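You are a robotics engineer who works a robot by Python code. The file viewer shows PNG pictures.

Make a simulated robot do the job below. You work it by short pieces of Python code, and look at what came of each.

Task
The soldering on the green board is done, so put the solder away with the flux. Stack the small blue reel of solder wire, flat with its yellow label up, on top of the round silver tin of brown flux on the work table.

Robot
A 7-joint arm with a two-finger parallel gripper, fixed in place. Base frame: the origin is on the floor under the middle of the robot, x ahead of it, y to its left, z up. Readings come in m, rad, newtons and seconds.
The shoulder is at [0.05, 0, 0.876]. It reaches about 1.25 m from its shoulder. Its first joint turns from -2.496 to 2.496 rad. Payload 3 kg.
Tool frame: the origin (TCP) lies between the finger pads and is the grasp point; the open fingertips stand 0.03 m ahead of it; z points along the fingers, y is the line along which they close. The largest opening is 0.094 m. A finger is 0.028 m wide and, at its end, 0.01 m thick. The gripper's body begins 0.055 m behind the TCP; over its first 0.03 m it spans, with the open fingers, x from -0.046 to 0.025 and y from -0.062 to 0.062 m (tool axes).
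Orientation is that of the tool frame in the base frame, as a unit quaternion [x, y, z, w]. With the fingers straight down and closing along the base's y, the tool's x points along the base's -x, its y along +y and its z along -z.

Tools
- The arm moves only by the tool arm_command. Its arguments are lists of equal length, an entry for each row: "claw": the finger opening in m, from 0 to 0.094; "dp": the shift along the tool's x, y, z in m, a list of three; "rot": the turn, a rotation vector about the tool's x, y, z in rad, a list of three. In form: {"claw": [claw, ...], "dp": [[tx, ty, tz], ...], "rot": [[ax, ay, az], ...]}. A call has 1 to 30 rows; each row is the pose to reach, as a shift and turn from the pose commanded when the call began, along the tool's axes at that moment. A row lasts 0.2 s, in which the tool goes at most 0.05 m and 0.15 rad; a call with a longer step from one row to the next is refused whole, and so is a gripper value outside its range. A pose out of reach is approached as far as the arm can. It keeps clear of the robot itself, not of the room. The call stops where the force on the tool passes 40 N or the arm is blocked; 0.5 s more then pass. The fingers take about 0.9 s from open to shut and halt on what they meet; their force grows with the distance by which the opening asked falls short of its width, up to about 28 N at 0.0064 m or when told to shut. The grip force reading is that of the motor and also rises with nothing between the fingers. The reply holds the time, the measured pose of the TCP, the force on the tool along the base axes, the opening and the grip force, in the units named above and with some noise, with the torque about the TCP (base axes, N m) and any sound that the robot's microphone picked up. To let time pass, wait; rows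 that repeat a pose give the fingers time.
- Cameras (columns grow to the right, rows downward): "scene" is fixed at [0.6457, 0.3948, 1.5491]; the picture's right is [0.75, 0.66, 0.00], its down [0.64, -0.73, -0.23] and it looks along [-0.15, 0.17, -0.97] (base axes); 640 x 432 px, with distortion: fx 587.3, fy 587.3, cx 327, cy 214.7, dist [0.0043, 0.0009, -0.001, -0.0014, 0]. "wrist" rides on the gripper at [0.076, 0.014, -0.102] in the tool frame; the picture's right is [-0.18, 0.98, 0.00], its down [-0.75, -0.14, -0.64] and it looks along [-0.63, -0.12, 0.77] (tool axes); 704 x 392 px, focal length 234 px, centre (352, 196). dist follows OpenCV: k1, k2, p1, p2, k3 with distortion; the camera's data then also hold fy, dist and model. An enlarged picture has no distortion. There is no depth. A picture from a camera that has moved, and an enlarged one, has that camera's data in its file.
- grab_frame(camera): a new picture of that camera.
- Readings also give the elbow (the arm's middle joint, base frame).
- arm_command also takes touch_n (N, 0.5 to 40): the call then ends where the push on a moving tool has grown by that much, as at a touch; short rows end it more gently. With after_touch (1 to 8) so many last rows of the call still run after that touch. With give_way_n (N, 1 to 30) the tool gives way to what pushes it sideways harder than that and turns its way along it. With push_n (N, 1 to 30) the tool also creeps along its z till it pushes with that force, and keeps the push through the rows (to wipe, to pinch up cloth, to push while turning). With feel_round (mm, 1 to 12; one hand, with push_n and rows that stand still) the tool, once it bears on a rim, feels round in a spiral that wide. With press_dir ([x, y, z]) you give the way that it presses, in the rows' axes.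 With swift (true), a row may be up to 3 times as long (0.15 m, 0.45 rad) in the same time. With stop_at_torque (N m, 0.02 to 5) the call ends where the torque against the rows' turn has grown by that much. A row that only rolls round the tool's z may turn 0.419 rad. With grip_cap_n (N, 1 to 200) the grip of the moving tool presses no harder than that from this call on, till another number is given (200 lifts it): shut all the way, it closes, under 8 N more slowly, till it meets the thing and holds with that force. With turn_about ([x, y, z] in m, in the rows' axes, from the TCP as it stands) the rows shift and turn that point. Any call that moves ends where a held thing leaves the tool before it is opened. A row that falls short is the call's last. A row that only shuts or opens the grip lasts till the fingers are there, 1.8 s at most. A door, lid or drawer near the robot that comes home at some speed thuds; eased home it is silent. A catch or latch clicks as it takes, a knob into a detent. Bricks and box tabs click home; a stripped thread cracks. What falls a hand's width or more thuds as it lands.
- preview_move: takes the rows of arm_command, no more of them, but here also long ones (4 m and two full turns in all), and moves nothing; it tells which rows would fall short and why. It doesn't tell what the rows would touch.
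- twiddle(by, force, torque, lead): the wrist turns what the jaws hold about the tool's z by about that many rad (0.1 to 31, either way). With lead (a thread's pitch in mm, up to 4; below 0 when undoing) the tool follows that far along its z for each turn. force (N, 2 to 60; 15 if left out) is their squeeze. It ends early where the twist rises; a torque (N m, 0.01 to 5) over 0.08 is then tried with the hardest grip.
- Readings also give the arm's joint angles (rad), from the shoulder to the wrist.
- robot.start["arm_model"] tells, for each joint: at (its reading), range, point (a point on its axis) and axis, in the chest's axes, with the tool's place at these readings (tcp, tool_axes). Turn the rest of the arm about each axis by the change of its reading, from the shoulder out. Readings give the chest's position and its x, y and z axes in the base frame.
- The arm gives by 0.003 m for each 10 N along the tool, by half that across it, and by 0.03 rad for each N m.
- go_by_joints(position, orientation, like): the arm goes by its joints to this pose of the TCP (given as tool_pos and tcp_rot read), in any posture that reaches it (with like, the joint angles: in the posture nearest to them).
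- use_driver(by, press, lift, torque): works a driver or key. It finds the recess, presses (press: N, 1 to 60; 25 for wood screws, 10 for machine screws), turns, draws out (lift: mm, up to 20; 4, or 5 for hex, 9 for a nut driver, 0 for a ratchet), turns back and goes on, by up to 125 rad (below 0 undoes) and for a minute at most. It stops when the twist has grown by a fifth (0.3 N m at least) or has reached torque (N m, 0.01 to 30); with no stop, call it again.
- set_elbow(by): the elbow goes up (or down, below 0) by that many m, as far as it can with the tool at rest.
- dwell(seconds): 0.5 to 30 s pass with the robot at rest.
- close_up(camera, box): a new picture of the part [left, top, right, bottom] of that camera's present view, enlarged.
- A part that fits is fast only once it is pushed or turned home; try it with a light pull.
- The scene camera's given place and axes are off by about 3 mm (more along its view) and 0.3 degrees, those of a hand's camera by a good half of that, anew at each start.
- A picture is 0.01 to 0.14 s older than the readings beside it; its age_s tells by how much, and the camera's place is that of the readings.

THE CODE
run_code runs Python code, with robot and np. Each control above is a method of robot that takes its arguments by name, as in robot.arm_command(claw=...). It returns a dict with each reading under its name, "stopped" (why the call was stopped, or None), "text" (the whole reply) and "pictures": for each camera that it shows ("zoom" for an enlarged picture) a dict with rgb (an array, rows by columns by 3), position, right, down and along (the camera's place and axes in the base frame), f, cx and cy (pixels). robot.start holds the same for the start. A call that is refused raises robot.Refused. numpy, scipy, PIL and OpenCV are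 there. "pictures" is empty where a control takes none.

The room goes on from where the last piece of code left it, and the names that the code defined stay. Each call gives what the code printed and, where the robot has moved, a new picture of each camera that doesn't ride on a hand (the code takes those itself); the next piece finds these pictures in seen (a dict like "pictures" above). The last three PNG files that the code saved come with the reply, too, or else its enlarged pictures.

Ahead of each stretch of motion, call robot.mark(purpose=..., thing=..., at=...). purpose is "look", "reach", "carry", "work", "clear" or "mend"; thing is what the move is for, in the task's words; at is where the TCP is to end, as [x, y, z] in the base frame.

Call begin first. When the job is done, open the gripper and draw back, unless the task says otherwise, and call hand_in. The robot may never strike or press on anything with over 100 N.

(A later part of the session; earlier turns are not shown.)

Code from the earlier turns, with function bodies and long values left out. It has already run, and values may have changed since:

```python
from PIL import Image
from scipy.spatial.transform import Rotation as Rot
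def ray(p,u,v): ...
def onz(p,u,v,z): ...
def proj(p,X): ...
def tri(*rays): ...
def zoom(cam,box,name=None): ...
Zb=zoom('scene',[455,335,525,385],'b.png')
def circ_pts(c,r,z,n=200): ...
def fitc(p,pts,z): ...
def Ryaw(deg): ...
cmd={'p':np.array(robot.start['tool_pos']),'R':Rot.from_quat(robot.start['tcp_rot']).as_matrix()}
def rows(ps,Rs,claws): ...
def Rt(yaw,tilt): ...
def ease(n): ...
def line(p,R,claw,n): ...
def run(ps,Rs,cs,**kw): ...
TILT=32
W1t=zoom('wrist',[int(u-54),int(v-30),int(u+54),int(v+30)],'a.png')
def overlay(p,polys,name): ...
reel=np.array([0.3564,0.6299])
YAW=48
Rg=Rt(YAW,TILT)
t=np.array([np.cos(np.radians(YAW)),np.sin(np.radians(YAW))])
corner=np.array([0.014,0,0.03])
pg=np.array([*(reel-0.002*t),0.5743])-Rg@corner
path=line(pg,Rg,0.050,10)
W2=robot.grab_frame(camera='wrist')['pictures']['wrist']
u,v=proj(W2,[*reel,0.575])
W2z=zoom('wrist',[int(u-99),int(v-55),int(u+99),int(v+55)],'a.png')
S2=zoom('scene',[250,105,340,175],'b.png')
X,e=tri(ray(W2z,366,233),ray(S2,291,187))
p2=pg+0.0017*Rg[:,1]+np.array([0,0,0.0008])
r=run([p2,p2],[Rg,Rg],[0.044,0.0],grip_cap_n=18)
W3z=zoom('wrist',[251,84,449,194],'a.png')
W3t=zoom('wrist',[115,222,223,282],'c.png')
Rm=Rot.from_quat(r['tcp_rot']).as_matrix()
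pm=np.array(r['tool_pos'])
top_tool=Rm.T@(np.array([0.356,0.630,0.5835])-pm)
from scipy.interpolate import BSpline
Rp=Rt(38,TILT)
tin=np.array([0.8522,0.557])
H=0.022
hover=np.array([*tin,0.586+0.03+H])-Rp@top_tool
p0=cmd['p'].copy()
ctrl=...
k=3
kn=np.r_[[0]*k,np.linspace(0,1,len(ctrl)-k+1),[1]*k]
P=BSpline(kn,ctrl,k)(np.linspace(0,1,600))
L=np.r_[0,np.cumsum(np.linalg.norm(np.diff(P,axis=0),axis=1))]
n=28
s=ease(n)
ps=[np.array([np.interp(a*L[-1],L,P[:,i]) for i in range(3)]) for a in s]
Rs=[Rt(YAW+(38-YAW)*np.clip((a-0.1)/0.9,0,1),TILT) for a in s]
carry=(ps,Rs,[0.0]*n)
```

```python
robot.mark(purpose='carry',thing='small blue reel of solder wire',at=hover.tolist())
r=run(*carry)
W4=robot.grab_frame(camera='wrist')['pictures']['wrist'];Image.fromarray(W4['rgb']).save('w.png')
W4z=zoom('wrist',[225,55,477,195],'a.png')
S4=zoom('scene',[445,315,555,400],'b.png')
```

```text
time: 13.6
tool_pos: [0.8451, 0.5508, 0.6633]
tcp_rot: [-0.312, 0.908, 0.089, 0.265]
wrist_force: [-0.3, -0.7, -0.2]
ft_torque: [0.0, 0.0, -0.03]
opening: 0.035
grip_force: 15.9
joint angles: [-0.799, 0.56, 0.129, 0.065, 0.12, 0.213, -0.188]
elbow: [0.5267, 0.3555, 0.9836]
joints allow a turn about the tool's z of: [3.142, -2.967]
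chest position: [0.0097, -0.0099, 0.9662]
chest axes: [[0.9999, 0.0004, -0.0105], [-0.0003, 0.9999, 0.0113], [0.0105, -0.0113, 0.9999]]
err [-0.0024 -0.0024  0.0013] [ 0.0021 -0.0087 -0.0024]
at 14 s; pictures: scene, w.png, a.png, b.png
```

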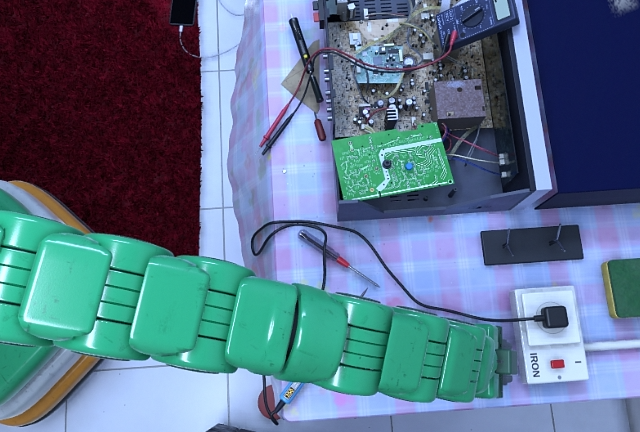

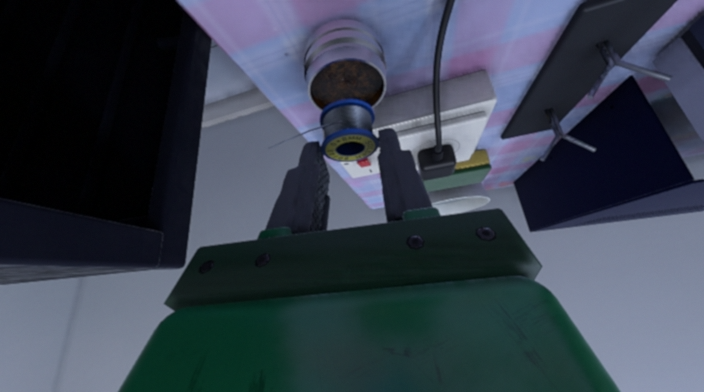

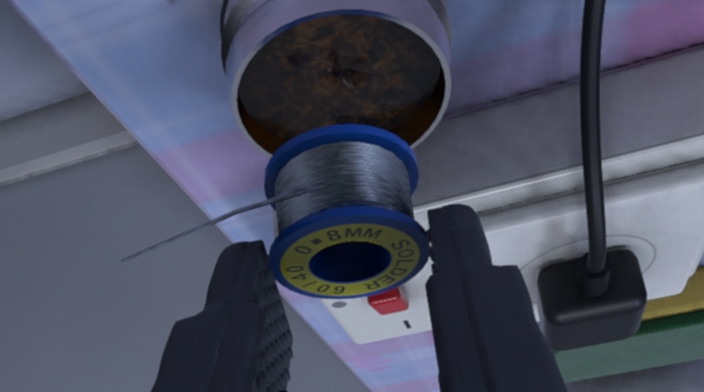

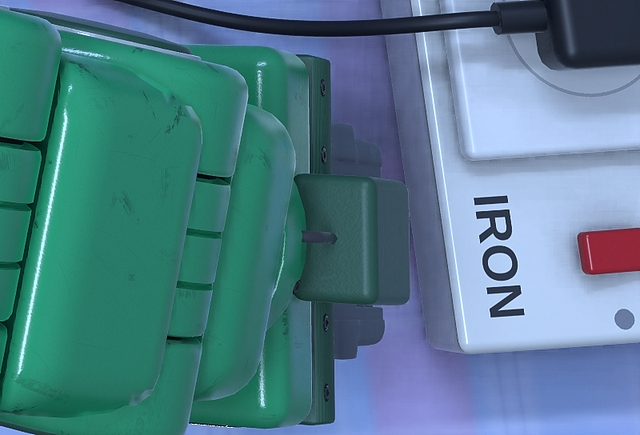

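```python
Rm=Rot.from_quat(r['tcp_rot']).as_matrix(); pm=np.array(r['tool_pos'])
W4t=zoom('wrist',[250,10,440,116],'a.png')
inner_s=[(193,215),(474,220),(330,73),(337,362),(232,116),(435,321),(430,113),(236,321)]
inner_w=[(237,92),(445,80),(340,9),(270,40),(410,29),(425,132),(252,136)]
for z in (0.583,0.586,0.589,0.592): print(z,fitc(Zb,inner_s,z),fitc(W4z,inner_w,z))
print('flux centre',tri(ray(Zb,317,216),ray(W4z,337,69)))
print('reel top',pm+Rm@top_tool)
Rrel=Rg.T
def reel_polys(pm,Rm):
    out=[]
    for dz in (0,-0.002,-H+0.002,-H):
        c=circ_pts([0,0],0.0177,dz); out.append(pm+(Rm@(top_tool[:,None]+Rrel@c.T)).T)
    return out
overlay(W4z,reel_polys(pm,Rm),'b.png')
```

```text
0.583 (array([0.8531, 0.5575, 0.0258]), np.float64(0.0006961060068639731)) (array([0.8594, 0.5636, 0.027 ]), np.float64(0.0008023226692254262))
0.586 (array([0.8524, 0.557 , 0.0258]), np.float64(0.0006939444105002641)) (array([0.8566, 0.5618, 0.0263]), np.float64(0.0007830206002985493))
0.589 (array([0.8518, 0.5565, 0.0257]), np.float64(0.0006917828140203912)) (array([0.8537, 0.56  , 0.0257]), np.float64(0.0007637185313280198))
0.592 (array([0.8511, 0.556 , 0.0256]), np.float64(0.0006896212176796639)) (array([0.8509, 0.5582, 0.025 ]), np.float64(0.0007444164624668057))
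flux centre (array([0.8501, 0.5562, 0.5836]), [0.0008581679788232122, 0.0008581679788230625])
reel top [0.85   0.5547 0.6393]
at 14 s; pictures: a.png, b.png
```

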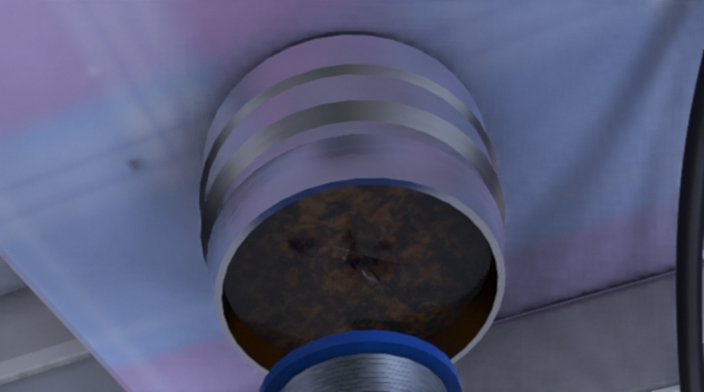

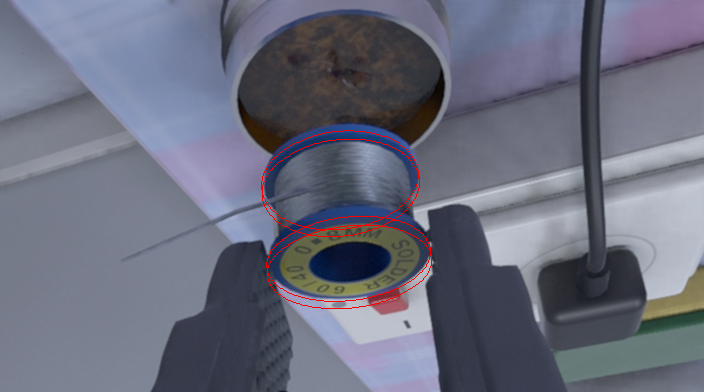

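```python
def tool_ray(p,u,v):
    o,d=ray(p,u,v); return np.array([d@p['right'],d@p['down']])/(d@p['along'])
print(tool_ray(W3z,354,230),tool_ray(W4z,350,262))
p0=cmd['p'].copy()
dz=[-0.003,-0.007,-0.0115,-0.016,-0.020,-0.023]+list(-0.023-0.001*np.arange(1,16))
lat=[0.3,0.6,0.85]+[1]*(len(dz)-3)
ps=[p0+[0.003*a,0.004*a,z] for a,z in zip(lat,dz)]
robot.mark(purpose='carry',thing='small blue reel of solder wire onto the tin of flux',at=(p0+[0.003,0.004,-0.033]).tolist())
r=run(ps,[Rp]*len(ps),[0.0]*len(ps),touch_n=2.0)
W5z=zoom('wrist',[243,60,459,180],'a.png')
```

```text
[-0.0062 -0.2031] [-0.0074 -0.2026]
time: 17.8
tool_pos: [0.8511, 0.5568, 0.63]
tcp_rot: [-0.312, 0.908, 0.089, 0.264]
wrist_force: [0.7, -0.5, -1.0]
ft_torque: [-0.01, 0.02, -0.01]
opening: 0.035
grip_force: 15.9
joint angles: [-0.738, 0.602, 0.084, 0.017, 0.098, 0.236, -0.136]
elbow: [0.5273, 0.3533, 0.9376]
joints allow a turn about the tool's z of: [3.142, -2.967]
chest position: [0.0097, -0.0099, 0.9662]
chest axes: [[0.9999, 0.0004, -0.0105], [-0.0003, 0.9999, 0.0113], [0.0105, -0.0113, 0.9999]]
stopped in row 19: the force on the tool changed by as much as was asked; the commanded pose now lies on the row's line, as far along as the tool got
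err [ 0.0006 -0.0004  0.006 ] [ 0.0014 -0.0069 -0.0022]
at 18 s; pictures: scene, a.png
```

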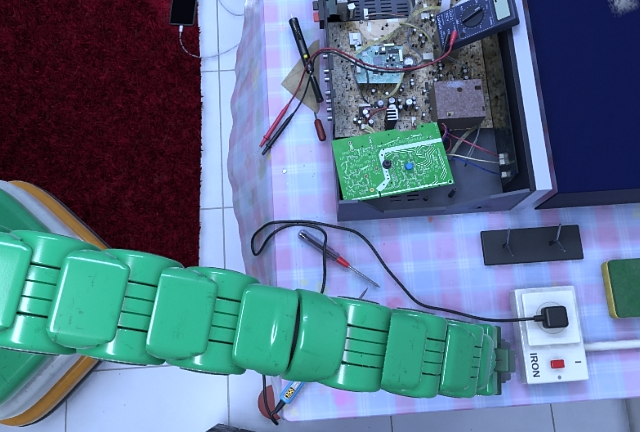

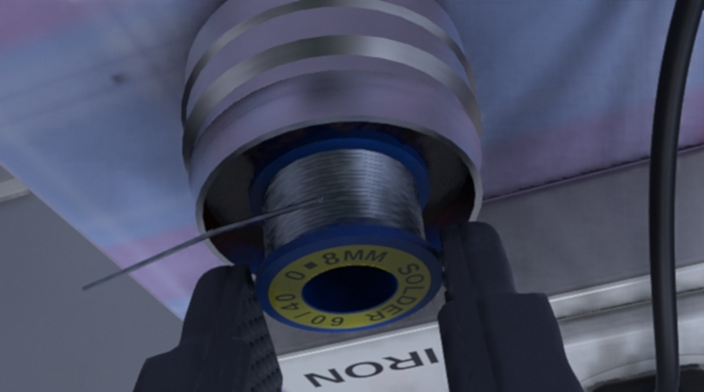

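```python
cmd['R']=Rp
p0=cmd['p'].copy()
tb=np.array([np.cos(np.radians(38)),np.sin(np.radians(38)),0])
end=p0-0.10*tb+[0,0,0.14]
c1=p0+[0,0,0.08]-0.005*tb
s=ease(11)
ps=[p0,p0]+[(1-a)**2*p0+2*a*(1-a)*c1+a*a*end for a in s]
cs=[0.054]*len(ps)
print(robot.preview_move(**rows(ps,[Rp]*len(ps),cs))['text'])
robot.mark(purpose='clear',thing='small blue reel of solder wire',at=end.tolist())
r=run(ps,[Rp]*len(ps),cs)
W6=robot.grab_frame(camera='wrist')['pictures']['wrist']
u,v=proj(W6,[0.853,0.559,0.59]);print(u,v)
W6z=zoom('wrist',[int(u-58),max(0,int(v-33)),int(u+58),max(0,int(v-33))+66],'a.png')
S6=zoom('scene',[445,325,545,405],'b.png')
S6b=zoom('scene',[250,110,340,185],'c.png')
```

```text
every row is in reach
time: 21.9
tool_pos: [0.7732, 0.4931, 0.7713]
tcp_rot: [-0.312, 0.909, 0.09, 0.262]
wrist_force: [0.0, -0.5, -0.5]
ft_torque: [0.03, 0.03, 0.0]
opening: 0.0542
grip_force: 0.0
joint angles: [-0.677, 0.387, 0.061, 0.279, -0.009, 0.098, -0.105]
elbow: [0.5019, 0.3131, 1.1557]
joints allow a turn about the tool's z of: [3.142, -2.793]
chest position: [0.0097, -0.0099, 0.9662]
chest axes: [[0.9999, 0.0004, -0.0105], [-0.0003, 0.9999, 0.0114], [0.0105, -0.0114, 0.9999]]
err [ 0.0009 -0.0021  0.0013] [ 0.0018 -0.0021 -0.0019]
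351.99629257782834 73.17622899226318
at 22 s; pictures: scene, a.png, b.png, c.png
```

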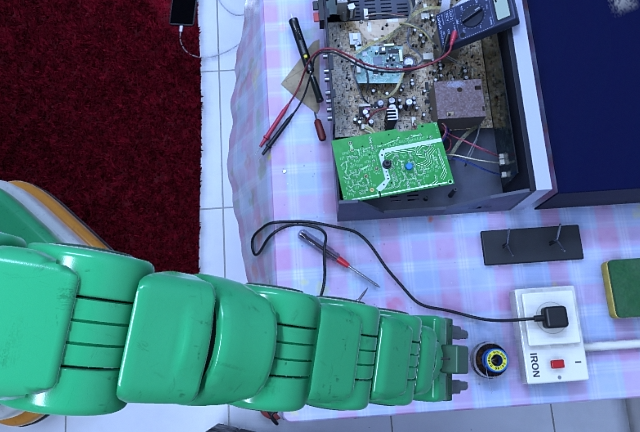

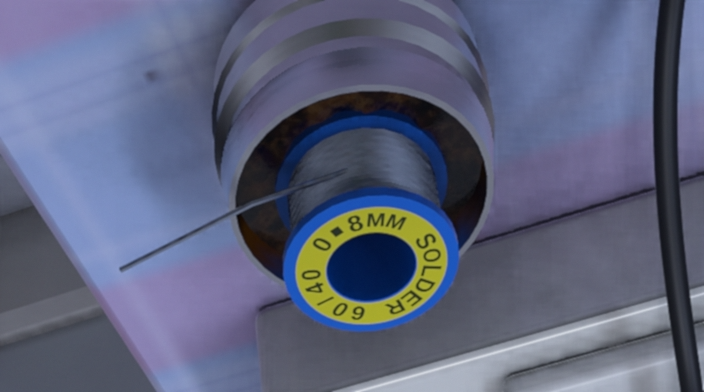

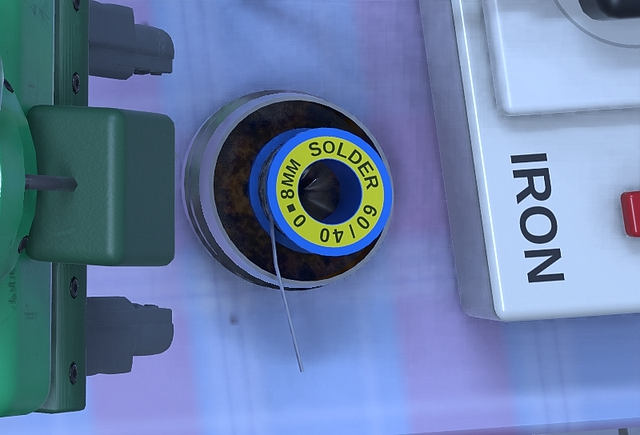

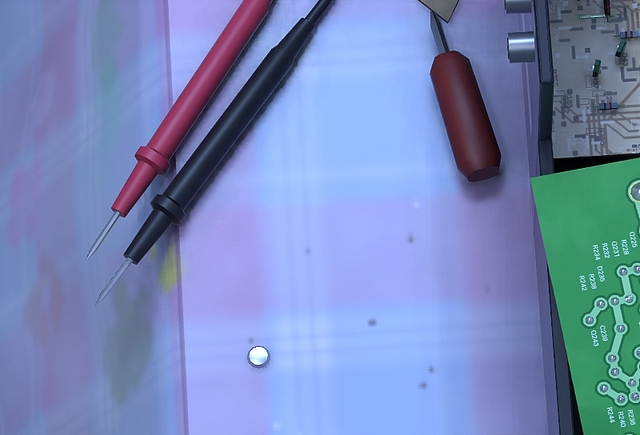

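```python
print('top',tri(ray(S6,330,191),ray(W6z,371,267)))
for a,b in [((290,207),(336,232)),((299,222),(321,244)),((323,236),(312,278)),((371,212),(357,312)),((371,183),(396,308)),((315,149),(427,241))]:
    print(tri(ray(S6,*a),ray(W6z,*b))[0])
print('reel top',onz(S6,330,191,0.605),'reel bottom',fitc(S6,[(249,190),(268,145),(268,234),(305,129)],0.584))
print('tin rim',fitc(S6,[(214,190),(390,190),(302,100),(302,281)],0.589))
```

```text
top (array([0.8537, 0.5593, 0.6072]), [0.0009775689831411855, 0.0009775689831412685])
[0.8476 0.548  0.6085]
[0.852  0.5468 0.6078]
[0.8591 0.5481 0.6093]
[0.8661 0.5627 0.6066]
[0.8609 0.5689 0.6079]
[0.8431 0.5657 0.6079]
reel top [0.8547 0.5589 0.605 ] reel bottom (array([0.8552, 0.5586, 0.0179]), np.float64(0.00014959639795260327))
tin rim (array([0.8519, 0.5565, 0.0257]), np.float64(5.680539402187074e-06))
at 22 s; pictures: none, as the robot has not moved
```

Request:
hand_in()

```text
Handed in.
```

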